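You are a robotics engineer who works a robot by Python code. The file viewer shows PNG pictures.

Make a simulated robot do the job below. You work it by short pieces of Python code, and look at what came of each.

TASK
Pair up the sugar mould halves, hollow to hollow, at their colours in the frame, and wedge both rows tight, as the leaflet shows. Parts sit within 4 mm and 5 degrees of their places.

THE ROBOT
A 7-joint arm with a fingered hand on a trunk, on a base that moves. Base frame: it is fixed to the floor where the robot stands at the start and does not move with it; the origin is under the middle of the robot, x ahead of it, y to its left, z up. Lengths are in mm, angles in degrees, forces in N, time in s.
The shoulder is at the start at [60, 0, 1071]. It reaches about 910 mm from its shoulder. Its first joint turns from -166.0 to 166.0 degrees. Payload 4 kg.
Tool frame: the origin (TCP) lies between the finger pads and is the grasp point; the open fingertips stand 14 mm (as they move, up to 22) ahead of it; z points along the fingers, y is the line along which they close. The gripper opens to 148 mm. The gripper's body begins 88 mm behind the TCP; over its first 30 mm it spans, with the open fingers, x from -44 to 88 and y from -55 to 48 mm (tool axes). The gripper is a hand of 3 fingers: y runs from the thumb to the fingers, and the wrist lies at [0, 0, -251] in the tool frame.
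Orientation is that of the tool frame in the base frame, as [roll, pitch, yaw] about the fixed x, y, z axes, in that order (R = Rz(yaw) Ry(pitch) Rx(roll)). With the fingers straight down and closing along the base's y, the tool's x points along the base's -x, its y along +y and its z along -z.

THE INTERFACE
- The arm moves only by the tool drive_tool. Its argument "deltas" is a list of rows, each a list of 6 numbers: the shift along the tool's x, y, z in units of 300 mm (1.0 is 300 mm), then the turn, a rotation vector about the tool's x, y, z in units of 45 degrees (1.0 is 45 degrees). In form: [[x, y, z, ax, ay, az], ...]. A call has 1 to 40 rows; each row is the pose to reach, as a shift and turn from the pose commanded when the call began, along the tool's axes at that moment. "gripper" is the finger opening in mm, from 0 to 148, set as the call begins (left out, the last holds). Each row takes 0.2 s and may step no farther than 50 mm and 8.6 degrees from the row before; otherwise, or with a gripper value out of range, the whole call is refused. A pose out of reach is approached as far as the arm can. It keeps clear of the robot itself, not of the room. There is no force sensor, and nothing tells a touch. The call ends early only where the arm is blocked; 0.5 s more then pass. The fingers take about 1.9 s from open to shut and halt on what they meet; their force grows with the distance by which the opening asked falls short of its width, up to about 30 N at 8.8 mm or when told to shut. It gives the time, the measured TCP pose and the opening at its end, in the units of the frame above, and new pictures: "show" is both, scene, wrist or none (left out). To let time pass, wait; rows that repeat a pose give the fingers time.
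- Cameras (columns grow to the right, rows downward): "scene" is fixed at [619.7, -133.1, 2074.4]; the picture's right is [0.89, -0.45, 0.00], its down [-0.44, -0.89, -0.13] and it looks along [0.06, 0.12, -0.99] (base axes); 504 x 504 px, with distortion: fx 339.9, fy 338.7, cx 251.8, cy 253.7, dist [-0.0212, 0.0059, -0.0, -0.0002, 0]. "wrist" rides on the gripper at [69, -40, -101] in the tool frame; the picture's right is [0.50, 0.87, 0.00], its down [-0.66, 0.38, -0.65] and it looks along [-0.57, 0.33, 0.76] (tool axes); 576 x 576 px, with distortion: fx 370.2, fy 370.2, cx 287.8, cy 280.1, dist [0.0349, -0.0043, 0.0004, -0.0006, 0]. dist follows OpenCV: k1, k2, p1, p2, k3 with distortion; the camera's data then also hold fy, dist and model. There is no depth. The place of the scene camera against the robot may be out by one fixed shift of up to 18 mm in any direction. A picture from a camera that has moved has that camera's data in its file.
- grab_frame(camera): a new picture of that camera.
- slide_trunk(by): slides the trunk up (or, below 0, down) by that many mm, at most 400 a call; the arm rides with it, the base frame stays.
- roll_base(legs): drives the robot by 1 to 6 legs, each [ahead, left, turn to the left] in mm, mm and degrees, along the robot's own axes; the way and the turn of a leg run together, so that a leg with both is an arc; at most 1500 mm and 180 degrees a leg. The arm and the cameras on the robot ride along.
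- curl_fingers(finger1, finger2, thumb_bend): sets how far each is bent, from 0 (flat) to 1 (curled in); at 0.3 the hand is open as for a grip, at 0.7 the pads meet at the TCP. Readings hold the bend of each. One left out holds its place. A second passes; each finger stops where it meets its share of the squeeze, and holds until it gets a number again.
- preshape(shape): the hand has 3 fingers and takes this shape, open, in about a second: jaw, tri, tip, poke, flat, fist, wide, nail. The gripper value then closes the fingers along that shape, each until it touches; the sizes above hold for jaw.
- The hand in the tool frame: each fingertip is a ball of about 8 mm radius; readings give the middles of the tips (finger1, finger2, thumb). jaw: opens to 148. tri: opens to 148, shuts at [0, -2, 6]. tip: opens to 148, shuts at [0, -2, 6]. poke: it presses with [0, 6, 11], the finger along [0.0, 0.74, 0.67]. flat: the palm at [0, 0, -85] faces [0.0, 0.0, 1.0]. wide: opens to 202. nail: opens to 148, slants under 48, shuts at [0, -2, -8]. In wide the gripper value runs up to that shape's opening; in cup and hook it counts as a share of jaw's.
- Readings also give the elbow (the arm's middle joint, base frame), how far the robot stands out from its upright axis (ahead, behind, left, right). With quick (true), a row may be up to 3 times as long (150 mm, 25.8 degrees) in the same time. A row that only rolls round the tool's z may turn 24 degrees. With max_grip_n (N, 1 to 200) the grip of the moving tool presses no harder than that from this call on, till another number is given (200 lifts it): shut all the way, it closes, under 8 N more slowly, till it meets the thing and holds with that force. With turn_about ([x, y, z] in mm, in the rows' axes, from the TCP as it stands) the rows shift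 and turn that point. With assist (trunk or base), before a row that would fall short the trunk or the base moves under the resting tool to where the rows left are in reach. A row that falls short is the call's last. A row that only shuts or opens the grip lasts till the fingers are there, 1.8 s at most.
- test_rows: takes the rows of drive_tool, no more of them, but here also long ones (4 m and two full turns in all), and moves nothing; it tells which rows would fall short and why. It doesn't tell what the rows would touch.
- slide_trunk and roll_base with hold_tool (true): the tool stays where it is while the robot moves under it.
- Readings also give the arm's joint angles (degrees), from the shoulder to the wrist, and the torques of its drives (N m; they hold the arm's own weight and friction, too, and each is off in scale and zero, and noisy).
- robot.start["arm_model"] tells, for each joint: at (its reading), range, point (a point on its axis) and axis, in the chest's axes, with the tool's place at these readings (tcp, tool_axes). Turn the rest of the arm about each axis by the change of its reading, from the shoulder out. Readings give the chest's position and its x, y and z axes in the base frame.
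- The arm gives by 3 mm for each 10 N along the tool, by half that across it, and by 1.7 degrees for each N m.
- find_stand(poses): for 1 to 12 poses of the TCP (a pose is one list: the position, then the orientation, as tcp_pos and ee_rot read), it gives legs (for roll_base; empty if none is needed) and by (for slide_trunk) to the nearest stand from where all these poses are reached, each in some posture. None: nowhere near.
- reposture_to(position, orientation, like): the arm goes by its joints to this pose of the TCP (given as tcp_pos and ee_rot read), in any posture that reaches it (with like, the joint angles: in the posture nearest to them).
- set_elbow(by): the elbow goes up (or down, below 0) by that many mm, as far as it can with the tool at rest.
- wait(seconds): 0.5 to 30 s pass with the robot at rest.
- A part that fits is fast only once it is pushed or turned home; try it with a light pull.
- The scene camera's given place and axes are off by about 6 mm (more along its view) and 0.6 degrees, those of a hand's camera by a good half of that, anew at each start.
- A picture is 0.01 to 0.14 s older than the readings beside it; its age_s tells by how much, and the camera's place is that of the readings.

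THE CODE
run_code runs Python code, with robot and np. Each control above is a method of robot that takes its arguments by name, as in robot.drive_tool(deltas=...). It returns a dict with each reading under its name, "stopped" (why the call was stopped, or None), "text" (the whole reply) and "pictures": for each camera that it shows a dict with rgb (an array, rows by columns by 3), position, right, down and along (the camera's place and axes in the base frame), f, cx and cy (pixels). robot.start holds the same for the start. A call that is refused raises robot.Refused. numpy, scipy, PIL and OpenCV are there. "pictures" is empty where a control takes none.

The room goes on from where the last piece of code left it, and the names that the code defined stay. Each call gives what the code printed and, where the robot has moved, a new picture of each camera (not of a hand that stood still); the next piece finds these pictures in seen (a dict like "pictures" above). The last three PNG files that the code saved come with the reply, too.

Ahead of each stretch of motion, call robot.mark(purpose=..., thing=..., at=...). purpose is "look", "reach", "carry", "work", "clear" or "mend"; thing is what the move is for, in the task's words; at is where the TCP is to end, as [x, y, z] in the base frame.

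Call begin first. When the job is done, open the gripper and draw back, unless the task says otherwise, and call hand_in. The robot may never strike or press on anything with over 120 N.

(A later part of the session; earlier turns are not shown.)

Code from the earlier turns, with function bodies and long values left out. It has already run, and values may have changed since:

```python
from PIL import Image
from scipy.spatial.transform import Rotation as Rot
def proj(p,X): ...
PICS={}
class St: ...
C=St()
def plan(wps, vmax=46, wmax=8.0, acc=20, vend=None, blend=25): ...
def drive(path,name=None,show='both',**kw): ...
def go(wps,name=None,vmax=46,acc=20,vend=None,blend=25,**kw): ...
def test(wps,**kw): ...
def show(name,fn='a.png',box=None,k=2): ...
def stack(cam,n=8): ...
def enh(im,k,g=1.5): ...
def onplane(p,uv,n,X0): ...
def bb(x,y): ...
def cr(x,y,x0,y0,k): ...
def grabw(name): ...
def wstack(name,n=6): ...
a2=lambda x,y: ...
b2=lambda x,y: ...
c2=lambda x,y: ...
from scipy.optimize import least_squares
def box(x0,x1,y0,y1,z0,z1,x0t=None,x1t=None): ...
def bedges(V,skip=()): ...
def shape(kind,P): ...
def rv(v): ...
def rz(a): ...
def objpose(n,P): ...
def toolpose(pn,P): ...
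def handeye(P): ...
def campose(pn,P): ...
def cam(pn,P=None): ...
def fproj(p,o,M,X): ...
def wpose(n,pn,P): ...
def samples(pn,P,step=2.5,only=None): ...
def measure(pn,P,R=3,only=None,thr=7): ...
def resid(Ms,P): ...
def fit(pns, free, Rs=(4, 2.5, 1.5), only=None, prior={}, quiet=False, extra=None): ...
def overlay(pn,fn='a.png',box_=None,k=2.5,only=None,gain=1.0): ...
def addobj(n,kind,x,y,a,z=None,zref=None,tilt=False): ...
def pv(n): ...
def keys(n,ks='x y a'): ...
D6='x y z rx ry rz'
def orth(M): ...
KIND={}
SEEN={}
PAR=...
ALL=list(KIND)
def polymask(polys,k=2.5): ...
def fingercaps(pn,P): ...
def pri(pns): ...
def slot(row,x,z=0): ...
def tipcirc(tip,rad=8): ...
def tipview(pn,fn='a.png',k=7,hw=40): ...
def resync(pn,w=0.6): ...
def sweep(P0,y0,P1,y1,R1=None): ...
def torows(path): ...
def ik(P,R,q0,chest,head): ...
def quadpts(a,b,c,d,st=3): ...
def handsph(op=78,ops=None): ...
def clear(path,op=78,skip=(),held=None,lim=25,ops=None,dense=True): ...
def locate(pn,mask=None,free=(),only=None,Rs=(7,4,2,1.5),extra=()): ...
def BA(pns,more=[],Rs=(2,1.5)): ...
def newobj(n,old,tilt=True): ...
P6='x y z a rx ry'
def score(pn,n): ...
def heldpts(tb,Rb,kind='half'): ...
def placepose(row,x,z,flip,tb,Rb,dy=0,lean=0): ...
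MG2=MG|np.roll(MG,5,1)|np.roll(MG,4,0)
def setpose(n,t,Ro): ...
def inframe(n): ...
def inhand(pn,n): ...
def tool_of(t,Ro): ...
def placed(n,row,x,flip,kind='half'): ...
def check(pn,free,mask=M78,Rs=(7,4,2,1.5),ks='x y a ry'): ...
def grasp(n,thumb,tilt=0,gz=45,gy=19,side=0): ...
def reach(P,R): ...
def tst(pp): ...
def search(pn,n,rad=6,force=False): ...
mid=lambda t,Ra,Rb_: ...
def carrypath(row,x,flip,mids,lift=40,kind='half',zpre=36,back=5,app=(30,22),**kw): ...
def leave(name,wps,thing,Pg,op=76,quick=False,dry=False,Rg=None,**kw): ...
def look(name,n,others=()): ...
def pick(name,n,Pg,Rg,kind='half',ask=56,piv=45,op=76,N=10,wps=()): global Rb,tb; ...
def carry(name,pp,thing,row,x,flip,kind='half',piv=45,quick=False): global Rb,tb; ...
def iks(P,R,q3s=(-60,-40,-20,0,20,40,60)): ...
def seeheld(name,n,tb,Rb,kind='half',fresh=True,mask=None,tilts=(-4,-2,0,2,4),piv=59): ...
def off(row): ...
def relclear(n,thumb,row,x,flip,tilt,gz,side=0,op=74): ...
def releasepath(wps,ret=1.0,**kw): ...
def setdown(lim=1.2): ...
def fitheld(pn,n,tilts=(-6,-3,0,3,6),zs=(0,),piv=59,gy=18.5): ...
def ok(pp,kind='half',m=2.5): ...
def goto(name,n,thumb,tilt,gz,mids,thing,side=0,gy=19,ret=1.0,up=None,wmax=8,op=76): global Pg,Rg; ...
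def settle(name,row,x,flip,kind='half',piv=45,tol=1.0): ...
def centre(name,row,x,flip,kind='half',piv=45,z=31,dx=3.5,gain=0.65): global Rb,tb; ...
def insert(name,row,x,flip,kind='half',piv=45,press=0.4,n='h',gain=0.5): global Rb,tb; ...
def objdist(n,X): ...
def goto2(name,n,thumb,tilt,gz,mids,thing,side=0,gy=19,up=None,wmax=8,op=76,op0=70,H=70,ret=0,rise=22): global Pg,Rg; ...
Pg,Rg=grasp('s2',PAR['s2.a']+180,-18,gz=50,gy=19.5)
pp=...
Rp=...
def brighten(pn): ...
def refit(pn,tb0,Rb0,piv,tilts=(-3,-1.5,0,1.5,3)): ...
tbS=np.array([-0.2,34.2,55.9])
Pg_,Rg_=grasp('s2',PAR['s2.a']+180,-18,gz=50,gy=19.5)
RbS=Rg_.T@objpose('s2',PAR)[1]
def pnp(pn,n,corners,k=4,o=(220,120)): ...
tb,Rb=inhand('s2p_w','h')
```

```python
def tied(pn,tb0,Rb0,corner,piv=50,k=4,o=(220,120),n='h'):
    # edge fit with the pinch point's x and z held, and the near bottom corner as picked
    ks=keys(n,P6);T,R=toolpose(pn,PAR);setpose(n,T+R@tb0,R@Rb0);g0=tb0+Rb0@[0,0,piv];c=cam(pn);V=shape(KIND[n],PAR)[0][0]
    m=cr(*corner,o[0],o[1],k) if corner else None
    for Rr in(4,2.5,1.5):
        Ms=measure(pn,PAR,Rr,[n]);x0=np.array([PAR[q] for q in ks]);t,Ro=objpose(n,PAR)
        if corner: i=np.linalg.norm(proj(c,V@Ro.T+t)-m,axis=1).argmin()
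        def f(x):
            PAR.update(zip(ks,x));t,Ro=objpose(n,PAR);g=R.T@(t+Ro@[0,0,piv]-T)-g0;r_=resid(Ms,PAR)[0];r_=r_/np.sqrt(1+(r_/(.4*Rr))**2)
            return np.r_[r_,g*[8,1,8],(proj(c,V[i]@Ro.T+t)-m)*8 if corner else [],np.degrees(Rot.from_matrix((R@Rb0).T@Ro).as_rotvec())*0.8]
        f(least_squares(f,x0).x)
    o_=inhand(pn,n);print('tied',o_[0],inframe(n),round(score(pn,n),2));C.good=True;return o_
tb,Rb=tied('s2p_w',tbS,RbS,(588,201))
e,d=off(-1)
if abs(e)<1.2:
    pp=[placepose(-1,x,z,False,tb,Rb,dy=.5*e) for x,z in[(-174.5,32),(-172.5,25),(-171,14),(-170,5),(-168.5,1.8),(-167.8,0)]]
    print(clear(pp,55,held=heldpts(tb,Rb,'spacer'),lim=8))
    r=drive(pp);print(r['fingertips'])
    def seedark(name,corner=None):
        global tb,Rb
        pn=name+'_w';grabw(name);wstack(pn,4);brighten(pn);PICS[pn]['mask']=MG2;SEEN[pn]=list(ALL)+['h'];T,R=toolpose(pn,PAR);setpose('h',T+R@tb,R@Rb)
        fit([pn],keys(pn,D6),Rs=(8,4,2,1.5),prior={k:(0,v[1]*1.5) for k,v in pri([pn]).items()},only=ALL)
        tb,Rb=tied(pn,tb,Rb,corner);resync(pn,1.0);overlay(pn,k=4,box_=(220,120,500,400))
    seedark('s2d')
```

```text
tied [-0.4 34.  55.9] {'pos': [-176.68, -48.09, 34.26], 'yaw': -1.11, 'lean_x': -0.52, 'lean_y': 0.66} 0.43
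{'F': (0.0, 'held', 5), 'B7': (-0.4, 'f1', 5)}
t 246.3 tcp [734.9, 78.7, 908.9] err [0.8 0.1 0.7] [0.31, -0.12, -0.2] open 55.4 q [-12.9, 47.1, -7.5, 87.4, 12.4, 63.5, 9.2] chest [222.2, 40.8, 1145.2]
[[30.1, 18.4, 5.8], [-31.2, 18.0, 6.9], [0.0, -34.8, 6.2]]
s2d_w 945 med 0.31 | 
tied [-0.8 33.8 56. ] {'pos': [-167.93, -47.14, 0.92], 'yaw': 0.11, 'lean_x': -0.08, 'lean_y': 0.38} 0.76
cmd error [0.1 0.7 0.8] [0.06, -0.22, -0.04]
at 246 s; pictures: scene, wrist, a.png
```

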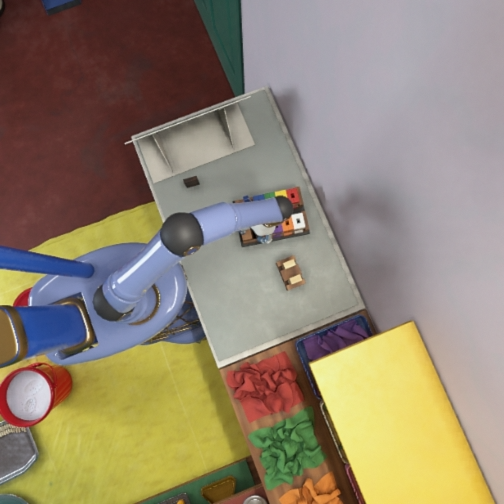

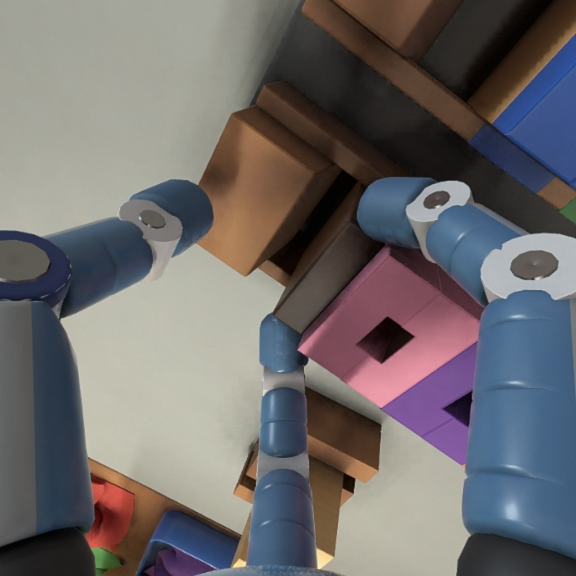

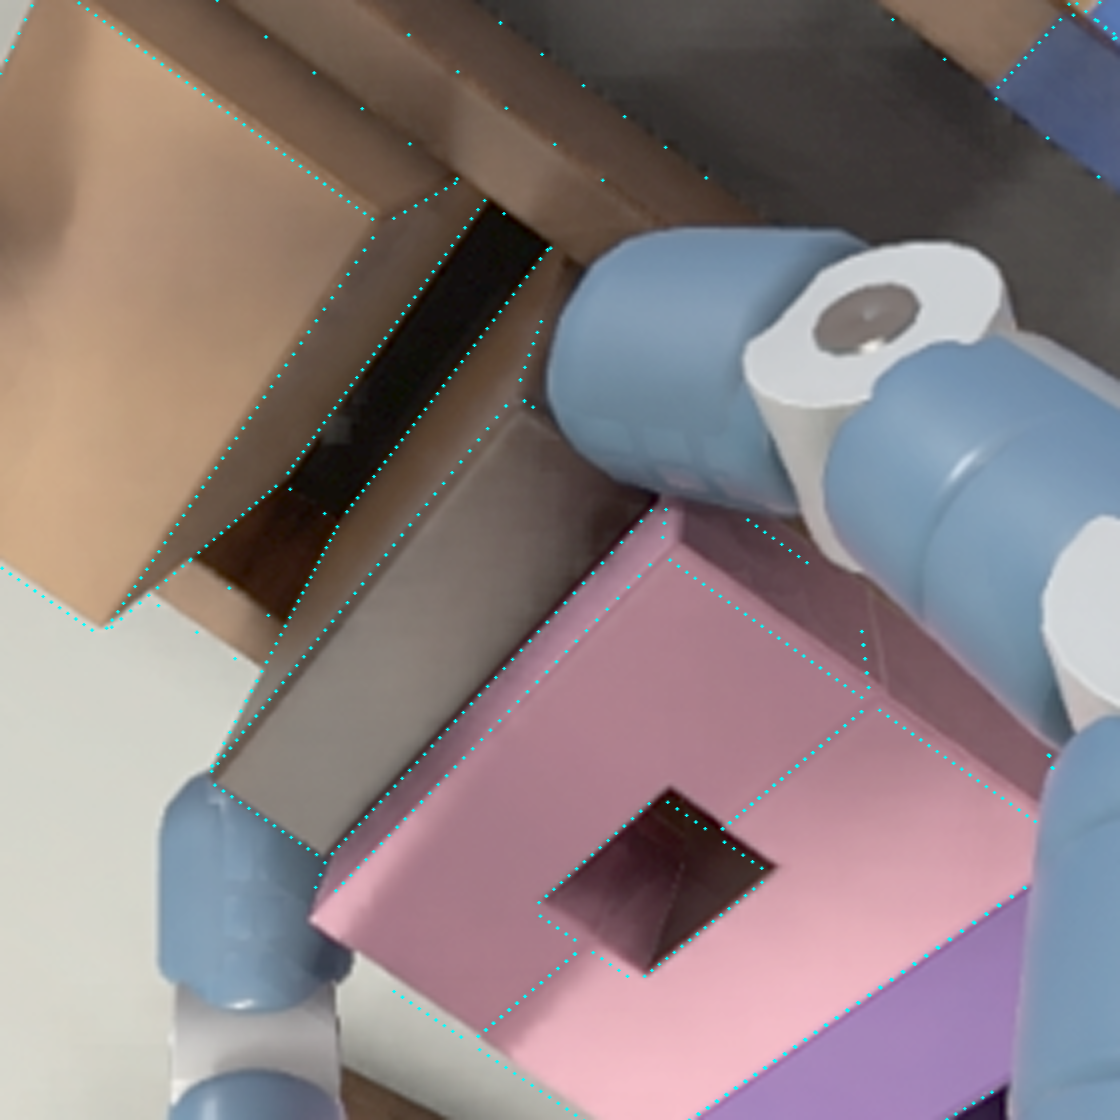

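```python
import inspect
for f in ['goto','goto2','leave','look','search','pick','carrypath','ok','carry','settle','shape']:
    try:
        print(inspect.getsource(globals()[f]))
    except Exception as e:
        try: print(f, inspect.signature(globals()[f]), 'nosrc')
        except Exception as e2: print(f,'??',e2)
print(ALL); print({k:v for k,v in KIND.items()})
print({k:round(float(v),2) for k,v in PAR.items() if '_w.' not in k and '_s.' not in k and k[0] not in 'AB'})
print(inframe('h'),tb,C.P)
```

```text
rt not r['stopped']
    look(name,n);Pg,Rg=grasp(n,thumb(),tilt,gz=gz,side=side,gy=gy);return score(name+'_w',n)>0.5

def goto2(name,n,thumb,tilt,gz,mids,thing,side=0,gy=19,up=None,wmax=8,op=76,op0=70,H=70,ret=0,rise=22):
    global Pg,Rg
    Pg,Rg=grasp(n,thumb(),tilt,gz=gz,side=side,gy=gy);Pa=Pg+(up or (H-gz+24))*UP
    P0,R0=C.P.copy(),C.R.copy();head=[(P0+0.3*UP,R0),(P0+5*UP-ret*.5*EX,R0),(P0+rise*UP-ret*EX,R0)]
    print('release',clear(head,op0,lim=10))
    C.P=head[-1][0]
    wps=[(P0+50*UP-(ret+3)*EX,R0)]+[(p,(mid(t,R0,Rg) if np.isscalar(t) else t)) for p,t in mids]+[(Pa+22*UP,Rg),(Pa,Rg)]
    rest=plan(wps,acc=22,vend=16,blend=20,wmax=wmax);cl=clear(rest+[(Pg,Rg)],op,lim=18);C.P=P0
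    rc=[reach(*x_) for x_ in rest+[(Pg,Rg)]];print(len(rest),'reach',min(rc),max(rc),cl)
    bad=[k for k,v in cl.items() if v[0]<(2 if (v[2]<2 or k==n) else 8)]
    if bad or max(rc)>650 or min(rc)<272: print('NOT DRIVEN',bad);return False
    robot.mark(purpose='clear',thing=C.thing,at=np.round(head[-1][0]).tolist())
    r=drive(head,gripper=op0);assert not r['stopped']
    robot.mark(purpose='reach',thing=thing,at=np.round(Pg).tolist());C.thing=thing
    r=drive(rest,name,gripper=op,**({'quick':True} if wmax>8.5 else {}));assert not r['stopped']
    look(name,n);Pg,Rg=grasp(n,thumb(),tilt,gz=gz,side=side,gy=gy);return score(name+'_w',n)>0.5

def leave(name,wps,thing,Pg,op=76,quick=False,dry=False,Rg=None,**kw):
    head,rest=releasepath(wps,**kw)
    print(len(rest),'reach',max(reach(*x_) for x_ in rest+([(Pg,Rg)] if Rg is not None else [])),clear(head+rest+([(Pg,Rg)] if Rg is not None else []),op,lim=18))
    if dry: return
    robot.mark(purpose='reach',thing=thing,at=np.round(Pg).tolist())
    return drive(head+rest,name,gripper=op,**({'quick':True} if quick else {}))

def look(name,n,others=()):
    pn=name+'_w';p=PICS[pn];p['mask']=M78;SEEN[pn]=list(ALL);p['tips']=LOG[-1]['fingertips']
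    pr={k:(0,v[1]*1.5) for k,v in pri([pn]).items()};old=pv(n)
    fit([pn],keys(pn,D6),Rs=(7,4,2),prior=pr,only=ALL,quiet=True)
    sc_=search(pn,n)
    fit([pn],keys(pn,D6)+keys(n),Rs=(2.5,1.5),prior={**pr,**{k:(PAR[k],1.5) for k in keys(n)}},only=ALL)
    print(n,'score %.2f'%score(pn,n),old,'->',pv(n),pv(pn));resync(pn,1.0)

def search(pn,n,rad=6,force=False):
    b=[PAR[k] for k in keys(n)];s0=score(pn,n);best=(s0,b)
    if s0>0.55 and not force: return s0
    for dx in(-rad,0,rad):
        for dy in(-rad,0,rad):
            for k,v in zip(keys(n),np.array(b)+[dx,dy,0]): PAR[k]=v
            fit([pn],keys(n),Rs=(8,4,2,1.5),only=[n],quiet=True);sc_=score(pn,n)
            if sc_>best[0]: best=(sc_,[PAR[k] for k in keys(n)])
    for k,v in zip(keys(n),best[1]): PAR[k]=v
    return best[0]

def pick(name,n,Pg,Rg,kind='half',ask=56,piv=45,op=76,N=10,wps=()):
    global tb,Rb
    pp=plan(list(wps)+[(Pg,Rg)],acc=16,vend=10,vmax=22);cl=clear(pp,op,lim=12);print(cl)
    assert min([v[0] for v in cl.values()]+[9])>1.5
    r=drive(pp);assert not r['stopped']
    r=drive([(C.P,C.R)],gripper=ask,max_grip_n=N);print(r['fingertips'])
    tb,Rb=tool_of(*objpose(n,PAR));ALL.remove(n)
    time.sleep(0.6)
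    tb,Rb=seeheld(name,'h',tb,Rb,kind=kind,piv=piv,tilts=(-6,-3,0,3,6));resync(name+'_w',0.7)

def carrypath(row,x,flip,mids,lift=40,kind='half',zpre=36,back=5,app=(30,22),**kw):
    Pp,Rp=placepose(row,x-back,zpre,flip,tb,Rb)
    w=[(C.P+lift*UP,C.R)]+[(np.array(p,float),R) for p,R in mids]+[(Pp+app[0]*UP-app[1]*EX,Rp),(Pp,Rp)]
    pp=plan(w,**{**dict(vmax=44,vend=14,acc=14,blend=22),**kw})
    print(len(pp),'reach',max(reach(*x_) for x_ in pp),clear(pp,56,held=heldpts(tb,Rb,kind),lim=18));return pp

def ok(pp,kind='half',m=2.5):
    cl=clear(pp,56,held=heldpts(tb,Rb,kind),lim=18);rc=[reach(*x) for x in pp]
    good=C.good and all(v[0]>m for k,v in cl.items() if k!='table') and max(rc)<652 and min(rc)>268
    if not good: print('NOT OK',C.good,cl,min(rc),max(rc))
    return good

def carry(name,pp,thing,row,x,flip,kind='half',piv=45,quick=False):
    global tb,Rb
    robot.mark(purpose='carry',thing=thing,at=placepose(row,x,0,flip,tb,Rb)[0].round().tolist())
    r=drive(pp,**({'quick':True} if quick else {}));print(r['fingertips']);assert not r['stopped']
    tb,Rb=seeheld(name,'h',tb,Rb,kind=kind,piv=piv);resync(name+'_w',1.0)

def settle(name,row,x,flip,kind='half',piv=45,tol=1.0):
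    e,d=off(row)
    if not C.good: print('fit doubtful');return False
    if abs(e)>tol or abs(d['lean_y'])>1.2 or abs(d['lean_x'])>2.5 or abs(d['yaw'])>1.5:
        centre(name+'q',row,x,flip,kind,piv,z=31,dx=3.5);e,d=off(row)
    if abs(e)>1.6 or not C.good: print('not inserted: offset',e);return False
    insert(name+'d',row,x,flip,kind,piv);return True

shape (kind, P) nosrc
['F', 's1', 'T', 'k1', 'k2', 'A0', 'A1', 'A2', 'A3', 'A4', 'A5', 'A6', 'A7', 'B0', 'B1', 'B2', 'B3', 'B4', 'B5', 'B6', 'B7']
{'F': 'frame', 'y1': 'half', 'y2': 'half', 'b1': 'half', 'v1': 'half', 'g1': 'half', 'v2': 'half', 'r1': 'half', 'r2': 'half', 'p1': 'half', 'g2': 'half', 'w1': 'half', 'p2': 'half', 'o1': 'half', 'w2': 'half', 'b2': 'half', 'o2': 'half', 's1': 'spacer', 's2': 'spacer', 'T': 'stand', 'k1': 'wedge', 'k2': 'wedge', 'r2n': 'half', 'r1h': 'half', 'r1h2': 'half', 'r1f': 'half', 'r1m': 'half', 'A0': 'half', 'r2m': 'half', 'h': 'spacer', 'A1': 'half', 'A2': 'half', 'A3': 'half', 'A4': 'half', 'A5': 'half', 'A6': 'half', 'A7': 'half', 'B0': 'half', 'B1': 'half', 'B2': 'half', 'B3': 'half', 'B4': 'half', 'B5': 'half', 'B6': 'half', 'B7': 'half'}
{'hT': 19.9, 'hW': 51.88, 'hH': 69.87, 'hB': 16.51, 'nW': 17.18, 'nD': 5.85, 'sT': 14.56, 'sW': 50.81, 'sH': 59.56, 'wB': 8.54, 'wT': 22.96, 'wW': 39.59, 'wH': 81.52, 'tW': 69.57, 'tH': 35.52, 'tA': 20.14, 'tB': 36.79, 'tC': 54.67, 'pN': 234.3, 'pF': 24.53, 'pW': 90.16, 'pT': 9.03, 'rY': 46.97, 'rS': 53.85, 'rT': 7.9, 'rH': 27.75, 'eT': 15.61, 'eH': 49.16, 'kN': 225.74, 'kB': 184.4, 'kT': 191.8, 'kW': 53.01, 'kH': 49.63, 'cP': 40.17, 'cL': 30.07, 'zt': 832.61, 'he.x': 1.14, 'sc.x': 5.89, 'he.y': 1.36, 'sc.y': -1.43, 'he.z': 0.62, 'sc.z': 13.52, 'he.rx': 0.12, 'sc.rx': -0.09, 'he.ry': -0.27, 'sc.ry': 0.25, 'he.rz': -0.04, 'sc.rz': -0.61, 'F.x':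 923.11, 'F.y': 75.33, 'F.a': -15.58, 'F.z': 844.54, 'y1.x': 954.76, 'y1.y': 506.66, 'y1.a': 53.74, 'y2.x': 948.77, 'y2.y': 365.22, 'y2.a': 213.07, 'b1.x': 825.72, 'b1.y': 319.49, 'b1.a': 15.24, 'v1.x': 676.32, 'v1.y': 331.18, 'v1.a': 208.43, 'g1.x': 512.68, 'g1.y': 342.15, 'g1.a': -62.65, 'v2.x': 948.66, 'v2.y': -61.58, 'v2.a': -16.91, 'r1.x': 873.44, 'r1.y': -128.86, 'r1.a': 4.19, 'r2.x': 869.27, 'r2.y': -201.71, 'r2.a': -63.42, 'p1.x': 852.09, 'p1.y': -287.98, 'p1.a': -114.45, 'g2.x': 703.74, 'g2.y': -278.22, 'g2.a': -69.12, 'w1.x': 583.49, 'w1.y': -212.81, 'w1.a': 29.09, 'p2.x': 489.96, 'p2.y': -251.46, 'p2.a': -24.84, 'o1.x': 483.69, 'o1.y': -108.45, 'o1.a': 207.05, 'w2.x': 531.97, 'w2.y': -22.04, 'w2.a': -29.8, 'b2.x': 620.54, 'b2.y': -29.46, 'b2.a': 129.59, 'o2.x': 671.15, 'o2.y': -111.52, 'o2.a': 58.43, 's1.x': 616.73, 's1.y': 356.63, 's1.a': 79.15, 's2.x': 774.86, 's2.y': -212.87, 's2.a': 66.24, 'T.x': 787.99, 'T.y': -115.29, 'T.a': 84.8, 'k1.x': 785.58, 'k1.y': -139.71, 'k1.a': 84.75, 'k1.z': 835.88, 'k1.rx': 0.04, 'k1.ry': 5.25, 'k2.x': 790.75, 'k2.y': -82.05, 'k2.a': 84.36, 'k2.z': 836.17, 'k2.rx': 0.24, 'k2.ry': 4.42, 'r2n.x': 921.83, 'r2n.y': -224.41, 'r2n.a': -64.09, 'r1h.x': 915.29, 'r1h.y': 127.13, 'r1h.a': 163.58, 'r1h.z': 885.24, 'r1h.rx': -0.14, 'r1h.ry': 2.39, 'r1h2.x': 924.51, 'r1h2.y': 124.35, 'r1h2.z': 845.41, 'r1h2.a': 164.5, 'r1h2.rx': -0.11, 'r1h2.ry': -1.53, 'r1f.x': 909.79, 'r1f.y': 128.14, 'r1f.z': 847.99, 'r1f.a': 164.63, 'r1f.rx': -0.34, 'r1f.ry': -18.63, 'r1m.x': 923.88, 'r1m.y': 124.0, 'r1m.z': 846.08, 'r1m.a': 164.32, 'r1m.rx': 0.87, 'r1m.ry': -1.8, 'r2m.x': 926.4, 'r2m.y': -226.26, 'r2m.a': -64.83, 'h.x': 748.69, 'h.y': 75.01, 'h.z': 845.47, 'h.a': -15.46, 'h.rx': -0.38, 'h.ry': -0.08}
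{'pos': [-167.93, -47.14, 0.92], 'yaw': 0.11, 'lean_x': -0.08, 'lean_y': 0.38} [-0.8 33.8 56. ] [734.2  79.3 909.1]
at 246 s; pictures: none, as the robot has not moved
```

```python
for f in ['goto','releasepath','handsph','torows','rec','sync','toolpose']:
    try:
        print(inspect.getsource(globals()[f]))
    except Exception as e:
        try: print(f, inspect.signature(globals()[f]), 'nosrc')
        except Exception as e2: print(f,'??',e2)
grabw('now');g=robot.grab_frame(camera='scene');PICS['now_s']=dict(g['pictures']['scene'])
Image.fromarray(PICS['now_w']['rgb']).resize((1152,1152),Image.LANCZOS).save('a.png')
enh(PICS['now_s']['rgb'][60:330,180:450],4,1.2).save('b.png')
print([k for k in PICS][-40:])
```

```text
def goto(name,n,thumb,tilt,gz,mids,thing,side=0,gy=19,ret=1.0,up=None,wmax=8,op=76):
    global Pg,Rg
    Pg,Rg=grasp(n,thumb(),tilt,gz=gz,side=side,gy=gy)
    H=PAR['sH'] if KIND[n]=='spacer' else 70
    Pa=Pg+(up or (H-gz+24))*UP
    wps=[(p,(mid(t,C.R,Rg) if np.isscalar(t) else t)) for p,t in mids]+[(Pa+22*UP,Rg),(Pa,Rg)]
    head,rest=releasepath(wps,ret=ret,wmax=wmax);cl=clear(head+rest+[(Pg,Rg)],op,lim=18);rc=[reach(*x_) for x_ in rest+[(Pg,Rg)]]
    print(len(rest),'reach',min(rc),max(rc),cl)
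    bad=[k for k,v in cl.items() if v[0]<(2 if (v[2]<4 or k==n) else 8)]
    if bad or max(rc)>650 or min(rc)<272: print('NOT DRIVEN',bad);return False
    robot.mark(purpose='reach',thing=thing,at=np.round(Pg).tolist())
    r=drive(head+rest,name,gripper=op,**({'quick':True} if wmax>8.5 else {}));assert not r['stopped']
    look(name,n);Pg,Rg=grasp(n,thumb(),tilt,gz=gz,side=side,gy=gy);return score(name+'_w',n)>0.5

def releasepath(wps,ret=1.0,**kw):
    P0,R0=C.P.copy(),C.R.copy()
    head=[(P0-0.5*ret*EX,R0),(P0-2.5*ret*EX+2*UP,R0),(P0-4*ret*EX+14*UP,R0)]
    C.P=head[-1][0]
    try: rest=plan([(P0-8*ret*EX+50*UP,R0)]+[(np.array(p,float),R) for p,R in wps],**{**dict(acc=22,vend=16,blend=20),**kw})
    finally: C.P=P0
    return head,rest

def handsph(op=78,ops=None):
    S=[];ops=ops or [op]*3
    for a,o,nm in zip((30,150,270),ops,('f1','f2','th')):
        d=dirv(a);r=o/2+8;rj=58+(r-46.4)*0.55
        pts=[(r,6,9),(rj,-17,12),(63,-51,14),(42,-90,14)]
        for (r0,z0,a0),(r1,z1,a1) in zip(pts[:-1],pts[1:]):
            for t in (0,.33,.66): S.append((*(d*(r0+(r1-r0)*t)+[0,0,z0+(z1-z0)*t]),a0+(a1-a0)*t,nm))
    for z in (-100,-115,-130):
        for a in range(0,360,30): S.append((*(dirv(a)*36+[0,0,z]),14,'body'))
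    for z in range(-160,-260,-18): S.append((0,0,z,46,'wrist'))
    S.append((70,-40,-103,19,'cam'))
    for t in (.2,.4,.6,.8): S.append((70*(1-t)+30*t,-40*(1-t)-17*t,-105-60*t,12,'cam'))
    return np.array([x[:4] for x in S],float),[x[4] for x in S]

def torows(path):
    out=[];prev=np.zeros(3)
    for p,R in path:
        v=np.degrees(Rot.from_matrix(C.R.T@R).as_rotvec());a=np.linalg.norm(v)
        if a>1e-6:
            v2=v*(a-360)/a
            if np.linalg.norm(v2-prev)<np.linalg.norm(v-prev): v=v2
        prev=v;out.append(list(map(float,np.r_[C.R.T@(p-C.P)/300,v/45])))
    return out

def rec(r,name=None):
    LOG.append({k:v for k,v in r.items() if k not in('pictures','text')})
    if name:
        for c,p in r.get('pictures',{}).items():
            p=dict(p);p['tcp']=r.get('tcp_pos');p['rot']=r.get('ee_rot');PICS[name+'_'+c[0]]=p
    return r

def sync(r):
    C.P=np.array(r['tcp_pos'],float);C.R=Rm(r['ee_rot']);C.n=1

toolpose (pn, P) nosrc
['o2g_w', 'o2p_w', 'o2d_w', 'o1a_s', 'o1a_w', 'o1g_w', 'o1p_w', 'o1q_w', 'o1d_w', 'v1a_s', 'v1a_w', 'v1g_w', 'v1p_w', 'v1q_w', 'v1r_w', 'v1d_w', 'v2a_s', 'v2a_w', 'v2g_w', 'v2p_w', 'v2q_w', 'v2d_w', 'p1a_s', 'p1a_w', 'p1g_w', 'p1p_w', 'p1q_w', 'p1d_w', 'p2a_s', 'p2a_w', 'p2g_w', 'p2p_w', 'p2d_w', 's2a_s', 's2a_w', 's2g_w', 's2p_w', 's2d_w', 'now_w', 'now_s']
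at 246 s; pictures: a.png, b.png
```

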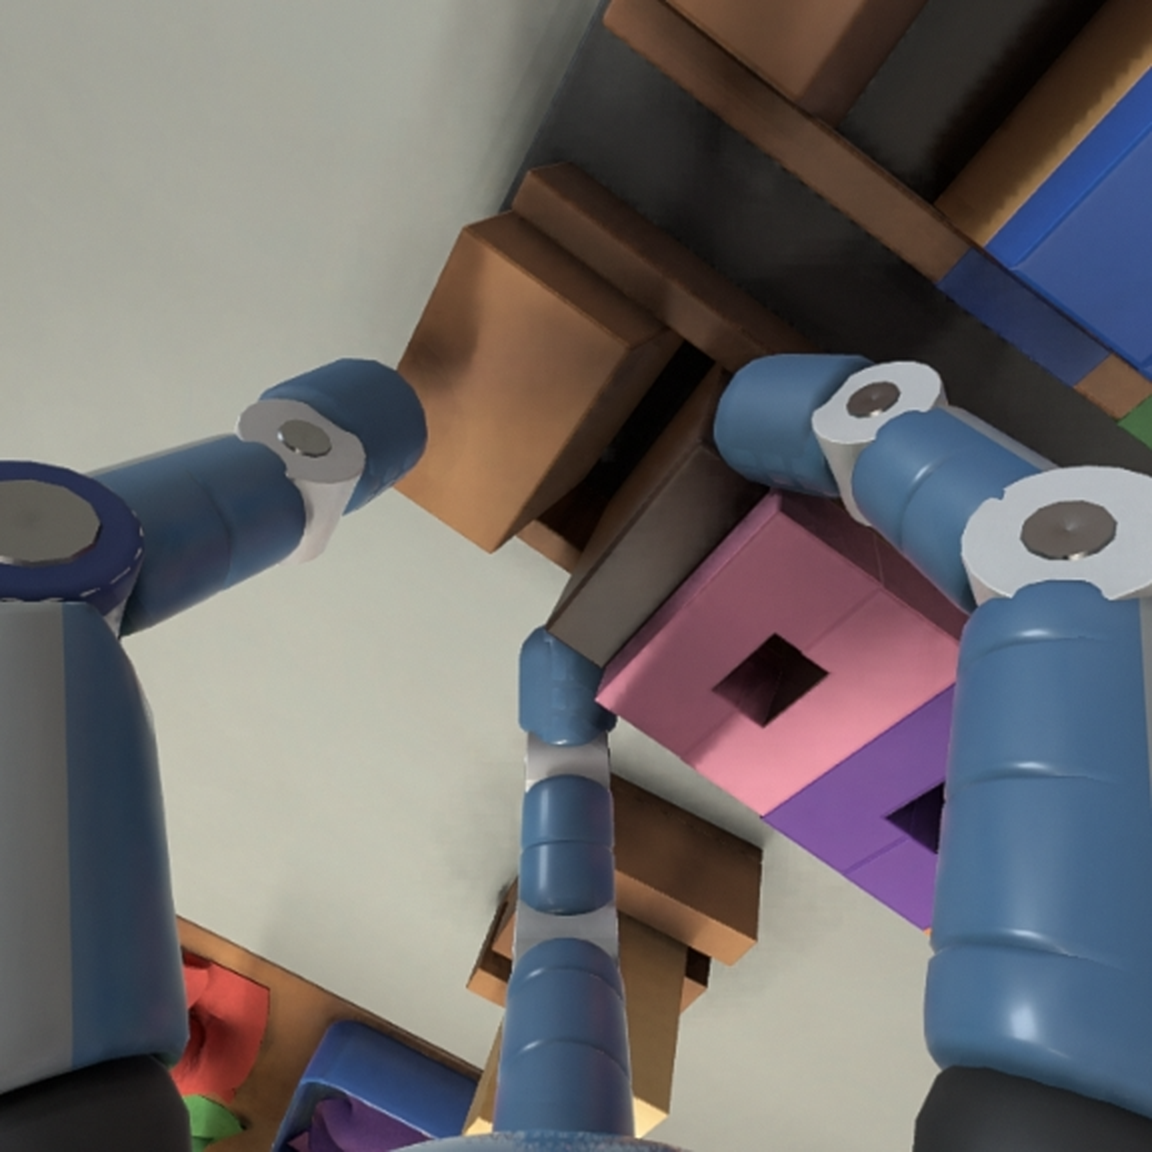

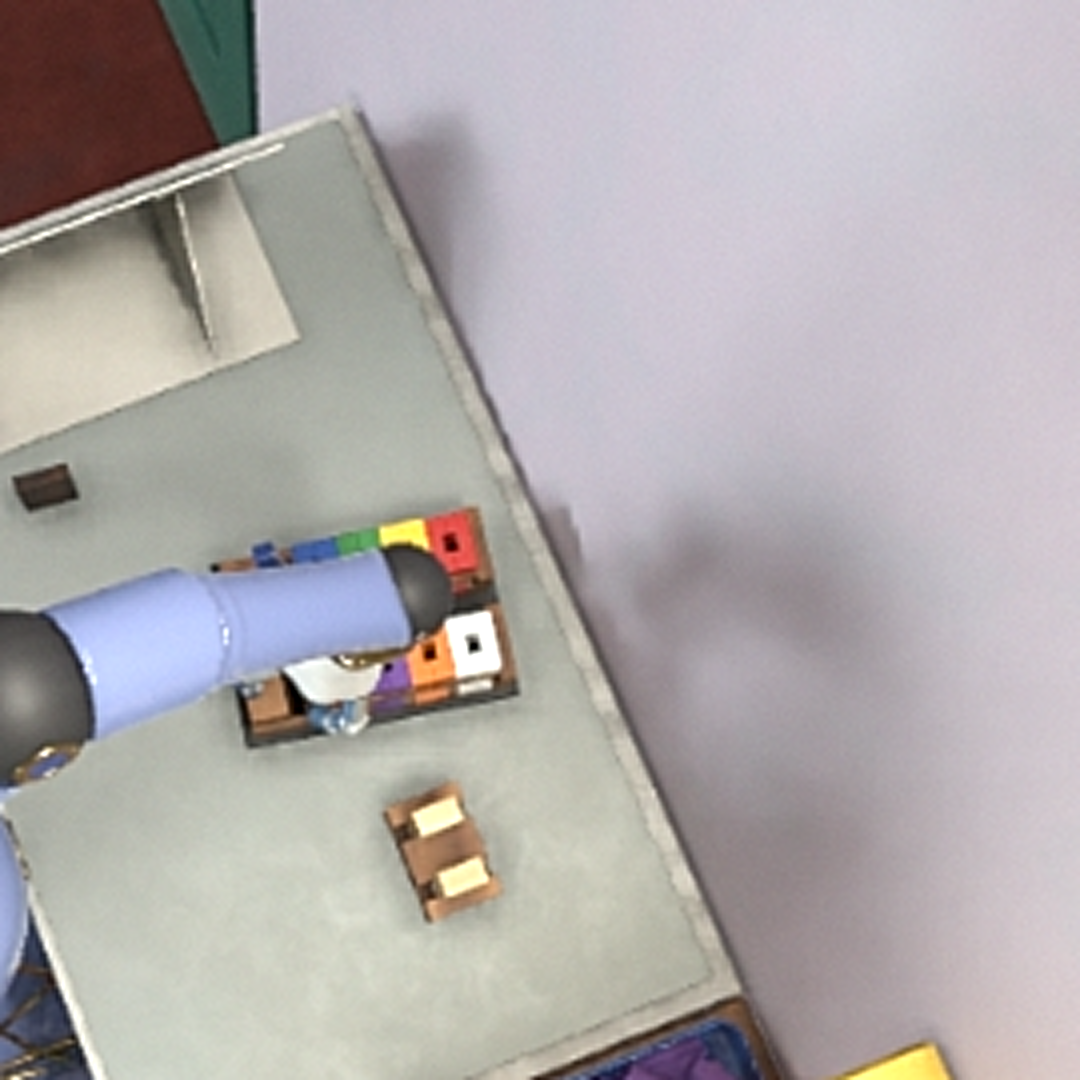

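```python
placed('SB',-1,-167.8,False,'spacer')
print(C.thing)
Pg_,Rg_=grasp('s1',PAR['s1.a'],-18,gz=50,gy=19.5);print(Pg_)
okk=goto2('s1a','s1',lambda:PAR['s1.a'],-18,50,[((700,190,985),0.4),((640,320,975),0.92)],'spacer',gy=19.5,op=76,op0=72,H=60,ret=0.5)
print(okk)
if 's1a_w' in PICS: overlay('s1a_w',k=2)
```

```text
pink mould half
[619.9 373.  894.3]
release {'A6': (9.5, 'f1', 0), 'A7': (6.8, 'f1', 0), 'B7': (3.2, 'f2', 0), 'SB': (3.3, 'f2', 0)}
14 reach 416 525 {'s1': (5.4, 'f2', 14), 'B7': (7.3, 'f2', 0), 'SB': (14.6, 'f2', 0)}
t 247.9 tcp [735.8, 77.9, 933.6] err [ 2.1 -1.5  2.5] [0.3, -0.12, -0.07] open 71.6 q [-14.1, 44.8, -9.2, 87.3, 13.1, 66.0, 8.9] chest [221.9, 40.8, 1145.4]
t 251.2 tcp [624.2, 373.4, 934.5] err [4.3 0.4 6.2] [0.29, -0.06, -0.35] open 75.4 q [-53.5, 31.3, -11.5, 114.2, 42.0, 26.8, 103.5] chest [221.8, 40.8, 1145.4]
s1a_w 176 med 0.15 | 
s1 score 0.79 {'x': 616.73, 'y': 356.63, 'a': 79.15} -> {'x': 616.59, 'y': 356.63, 'a': 79.3} {'x': 0.14, 'y': -0.0, 'z': -1.92, 'rx': -0.04, 'ry': 0.09, 'rz': -0.0}
cmd error [4.5 0.4 4.2] [0.25, 0.03, -0.35]
True
at 251 s; pictures: scene, wrist, a.png
```

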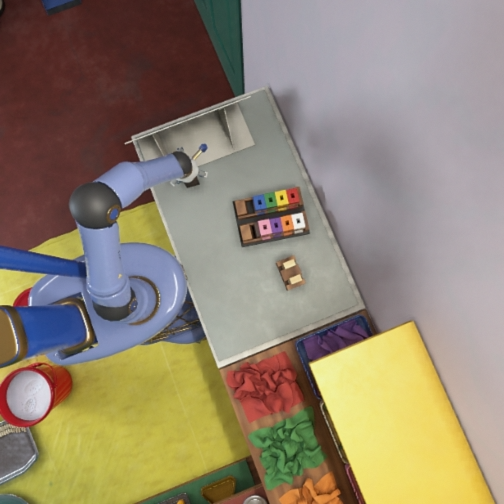

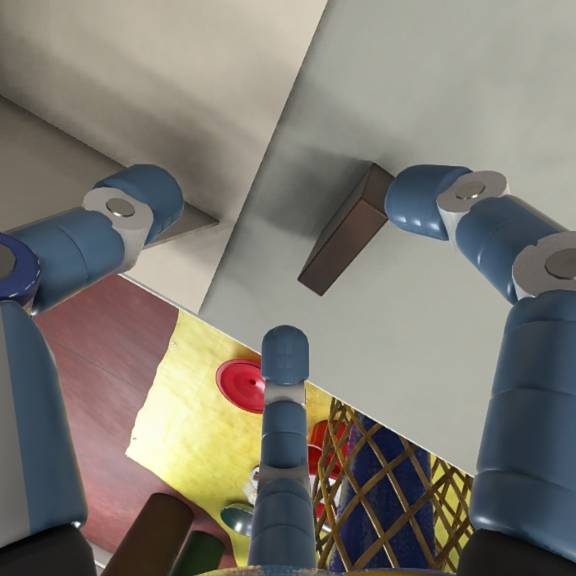

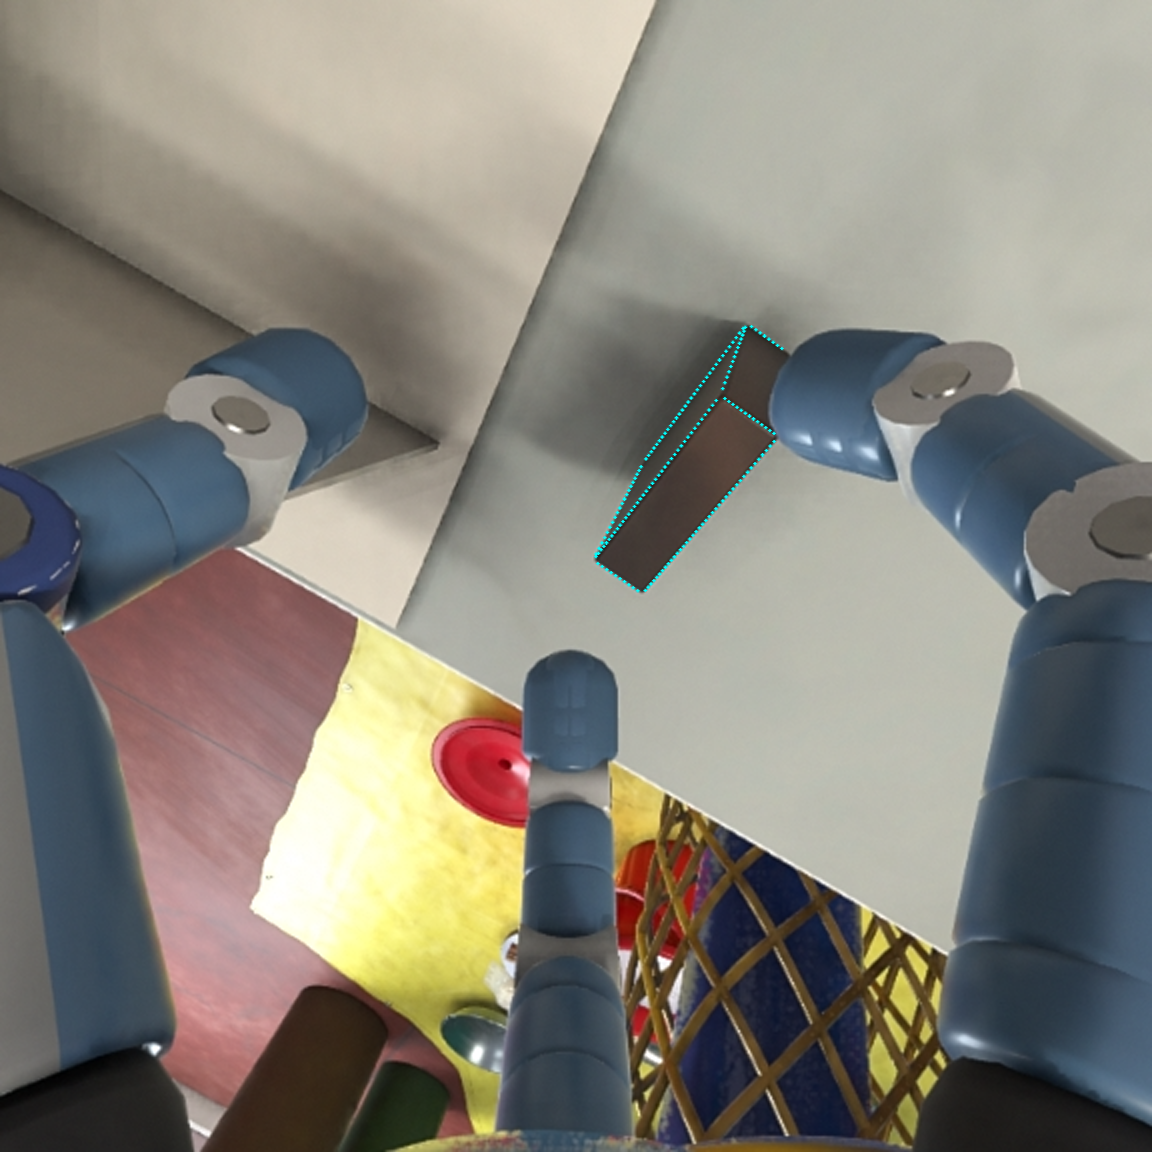

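```python
pick('s1g','s1',Pg,Rg,kind='spacer',ask=55,piv=50,op=76)
overlay('s1g_w',k=3,box_=(180,120,500,420))
print(tb,np.degrees(Rot.from_matrix(Rb).as_rotvec()))
enh(PICS['s1a_s']['rgb'][170:310,215:335],8,1.1).save('b.png')
```

```text
{'s1': (4.2, 'f2', 1)}
t 252.2 tcp [620.1, 374.8, 892.3] err [ 0.4  1.8 -2. ] [0.29, -0.06, 0.2] open 75.4 q [-49.4, 36.1, -6.0, 115.1, 46.8, 21.0, 97.1] chest [221.9, 41.1, 1145.4]
t 253.7 tcp [618.4, 373.4, 893.5] err [-1.3  0.4 -0.8] [0.2, -0.04, 0.1] open 55.4 q [-49.4, 36.0, -6.0, 115.1, 46.9, 21.0, 97.1] chest [221.8, 41.0, 1145.4]
[[33.3, 18.1, 6.1], [-32.9, 17.8, 6.1], [-0.3, -35.0, 6.0]]
no reference in view
score 0.86 (0.86) moved 1.7 mm 1.8 deg in tool: bottom [ 1.  32.7 51.6] grip [ 1.5 18.4  3.7]
{'x': 0.0, 'y': 0.0, 'z': 0.0, 'rx': 0.0, 'ry': 0.0, 'rz': 0.0} {'pos': [-371.27, 190.47, -10.25], 'yaw': -84.43, 'lean_x': 0.75, 'lean_y': -1.51}
cmd error [-1.3  0.4 -0.8] [0.2, -0.04, 0.1]
[ 1.  32.7 51.6] [ 118.1 -119.2   18.1]
at 254 s; pictures: scene, wrist, a.png, b.png
```

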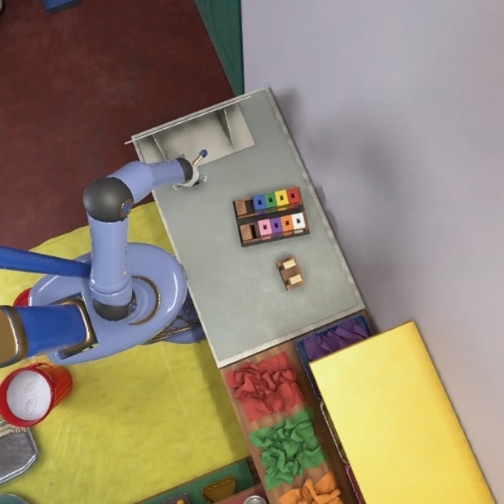

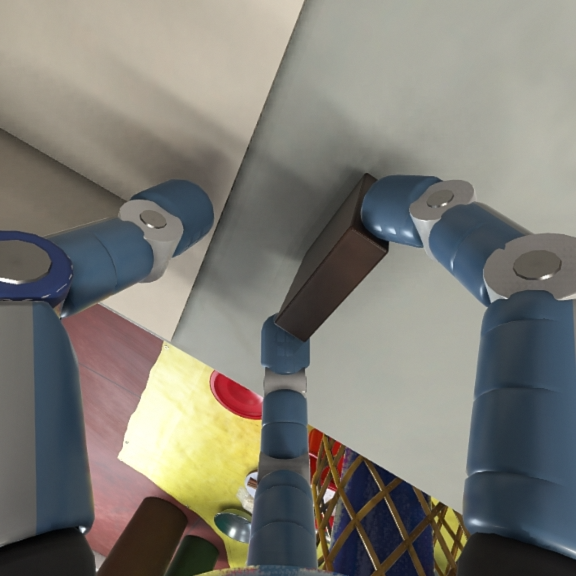

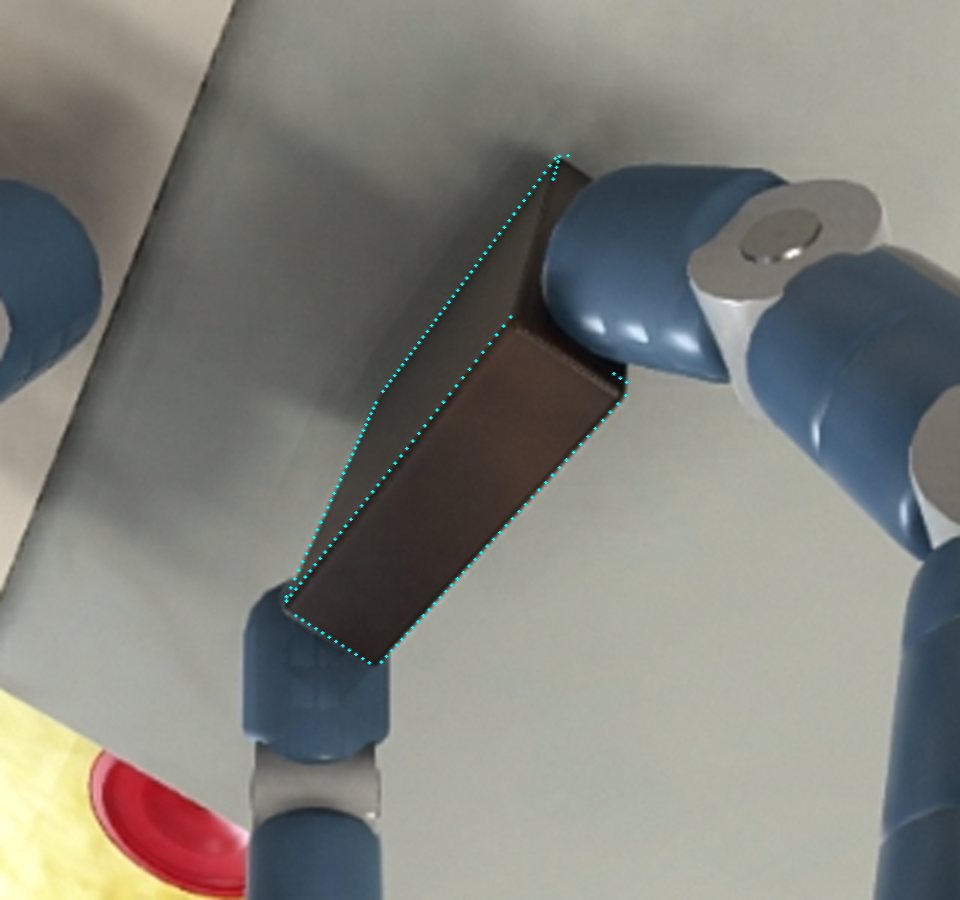

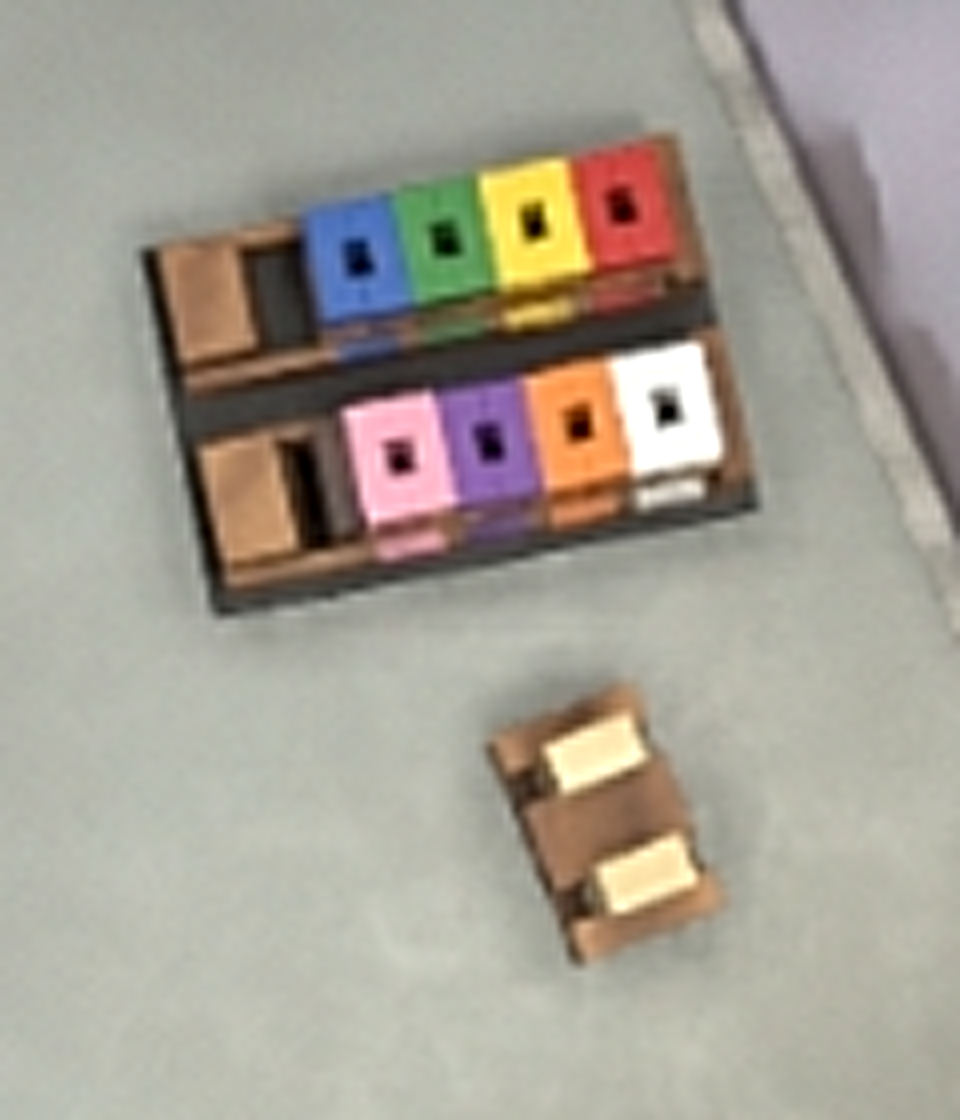

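```python
tb=tb+2.4*np.array([-.49,.42,.76]);tb0,Rb0=tb.copy(),Rb.copy()
Pp,Rp=placepose(1,-167.5-7,38,True,tb,Rb);print(Pp)
pp=carrypath(1,-167.5,True,[((680,270,985),mid(0.5,C.R,Rp))],lift=40,kind='spacer',zpre=38,back=7,app=(48,2))
if ok(pp,'spacer'):
    robot.mark(purpose='carry',thing='spacer',at=placepose(1,-167.8,0,True,tb,Rb)[0].round().tolist())
    r=drive(pp);print(r['fingertips'])
    seedark('s1p')
```

```text
[751.1 171.7 943.4]
15 reach 553 {'table': (2.7, 'held', 0), 'F': (8.2, 'held', 14), 'A7': (6.8, 'held', 14)}
t 257.4 tcp [751.8, 170.8, 943.6] err [ 0.7 -0.9  0.2] [0.01, 0.07, 0.07] open 55.7 q [-20.9, 47.0, -5.5, 80.2, 13.1, 68.4, 20.6] chest [221.9, 40.9, 1145.5]
[[32.1, 18.4, 5.2], [-32.5, 18.9, 6.8], [-0.3, -35.0, 6.0]]
s1p_w 1634 med 0.31 | 
tied [-1.5 33.1 53.6] {'pos': [-175.14, 44.67, 36.86], 'yaw': 0.09, 'lean_x': 1.24, 'lean_y': 1.62} 0.49
cmd error [ 0.1 -0.9 -1. ] [-0.05, 0.36, 0.05]
at 257 s; pictures: scene, wrist, a.png
```

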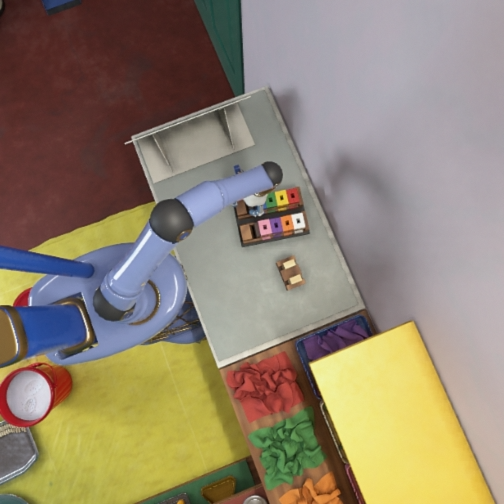

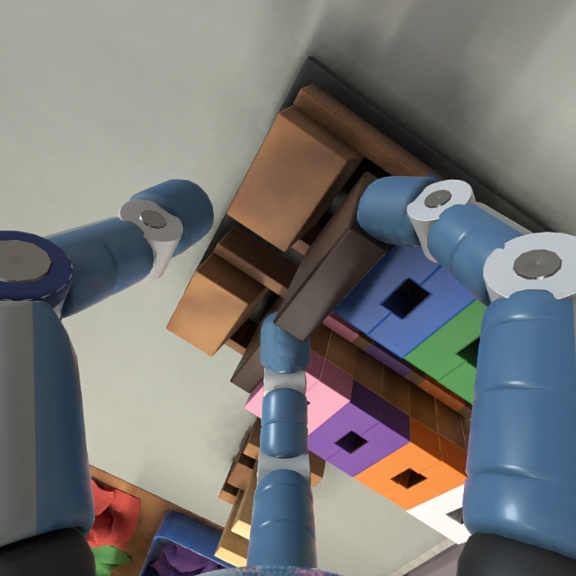

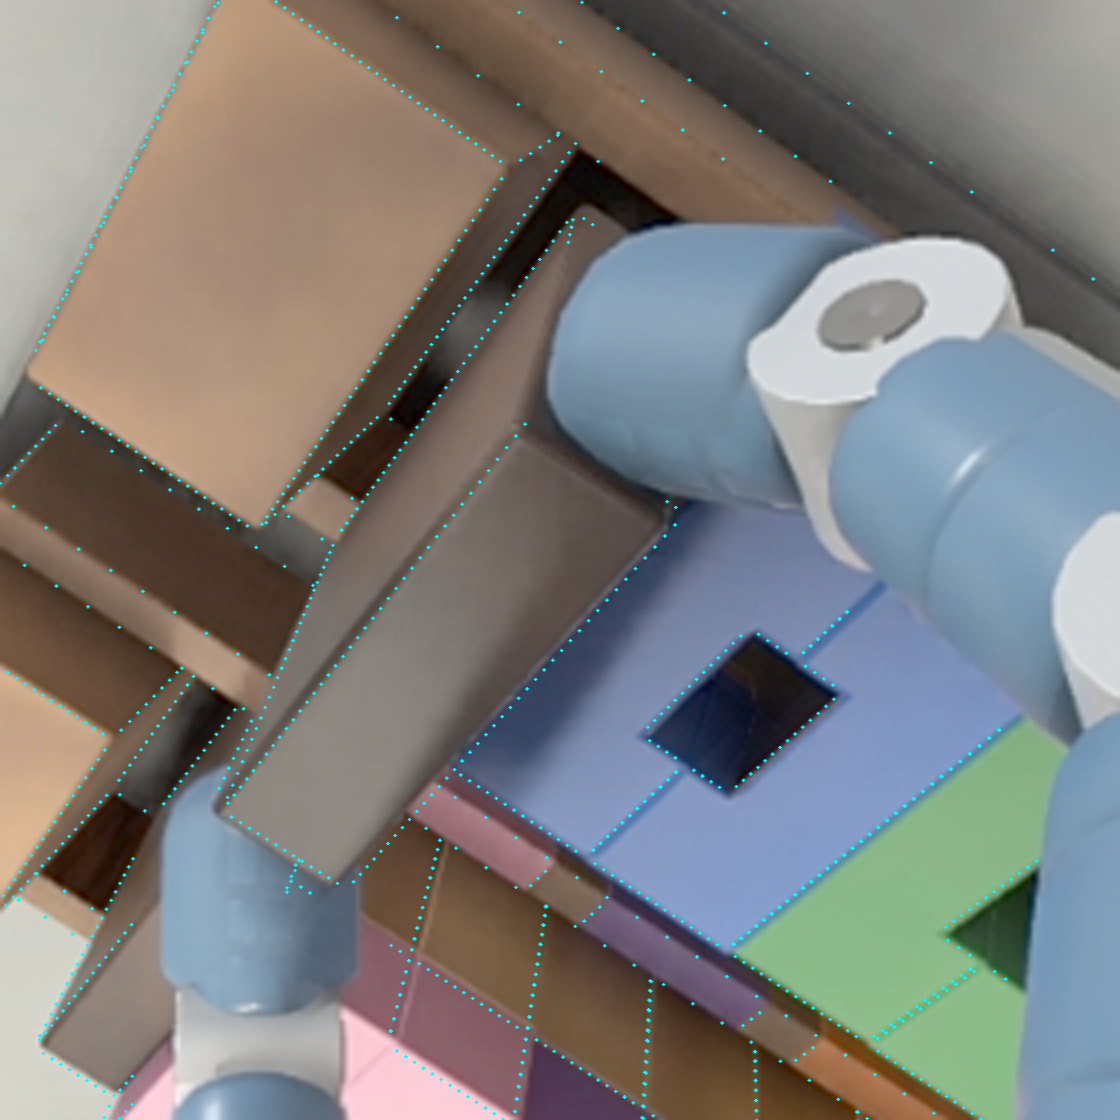

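```python
tb,Rb=tied('s1p_w',tb0,Rb0,(583,205));overlay('s1p_w',k=4,box_=(220,120,500,400))
T,R=toolpose('s1p_w',PAR);setpose('x_',T+R@tb0,R@Rb0);print('with pick pose',inframe('x_'))
print(inframe('SB'))
```

```text
tied [-0.3 33.2 53.4] {'pos': [-175.09, 45.9, 37.0], 'yaw': -0.47, 'lean_x': 0.62, 'lean_y': 0.23} 0.43
with pick pose {'pos': [-174.52, 45.99, 36.87], 'yaw': 0.05, 'lean_x': 0.33, 'lean_y': 0.15}
{'pos': [-167.8, -46.97, 0.0], 'yaw': 0.0, 'lean_x': 0.0, 'lean_y': 0.0}
at 257 s; pictures: a.png
```

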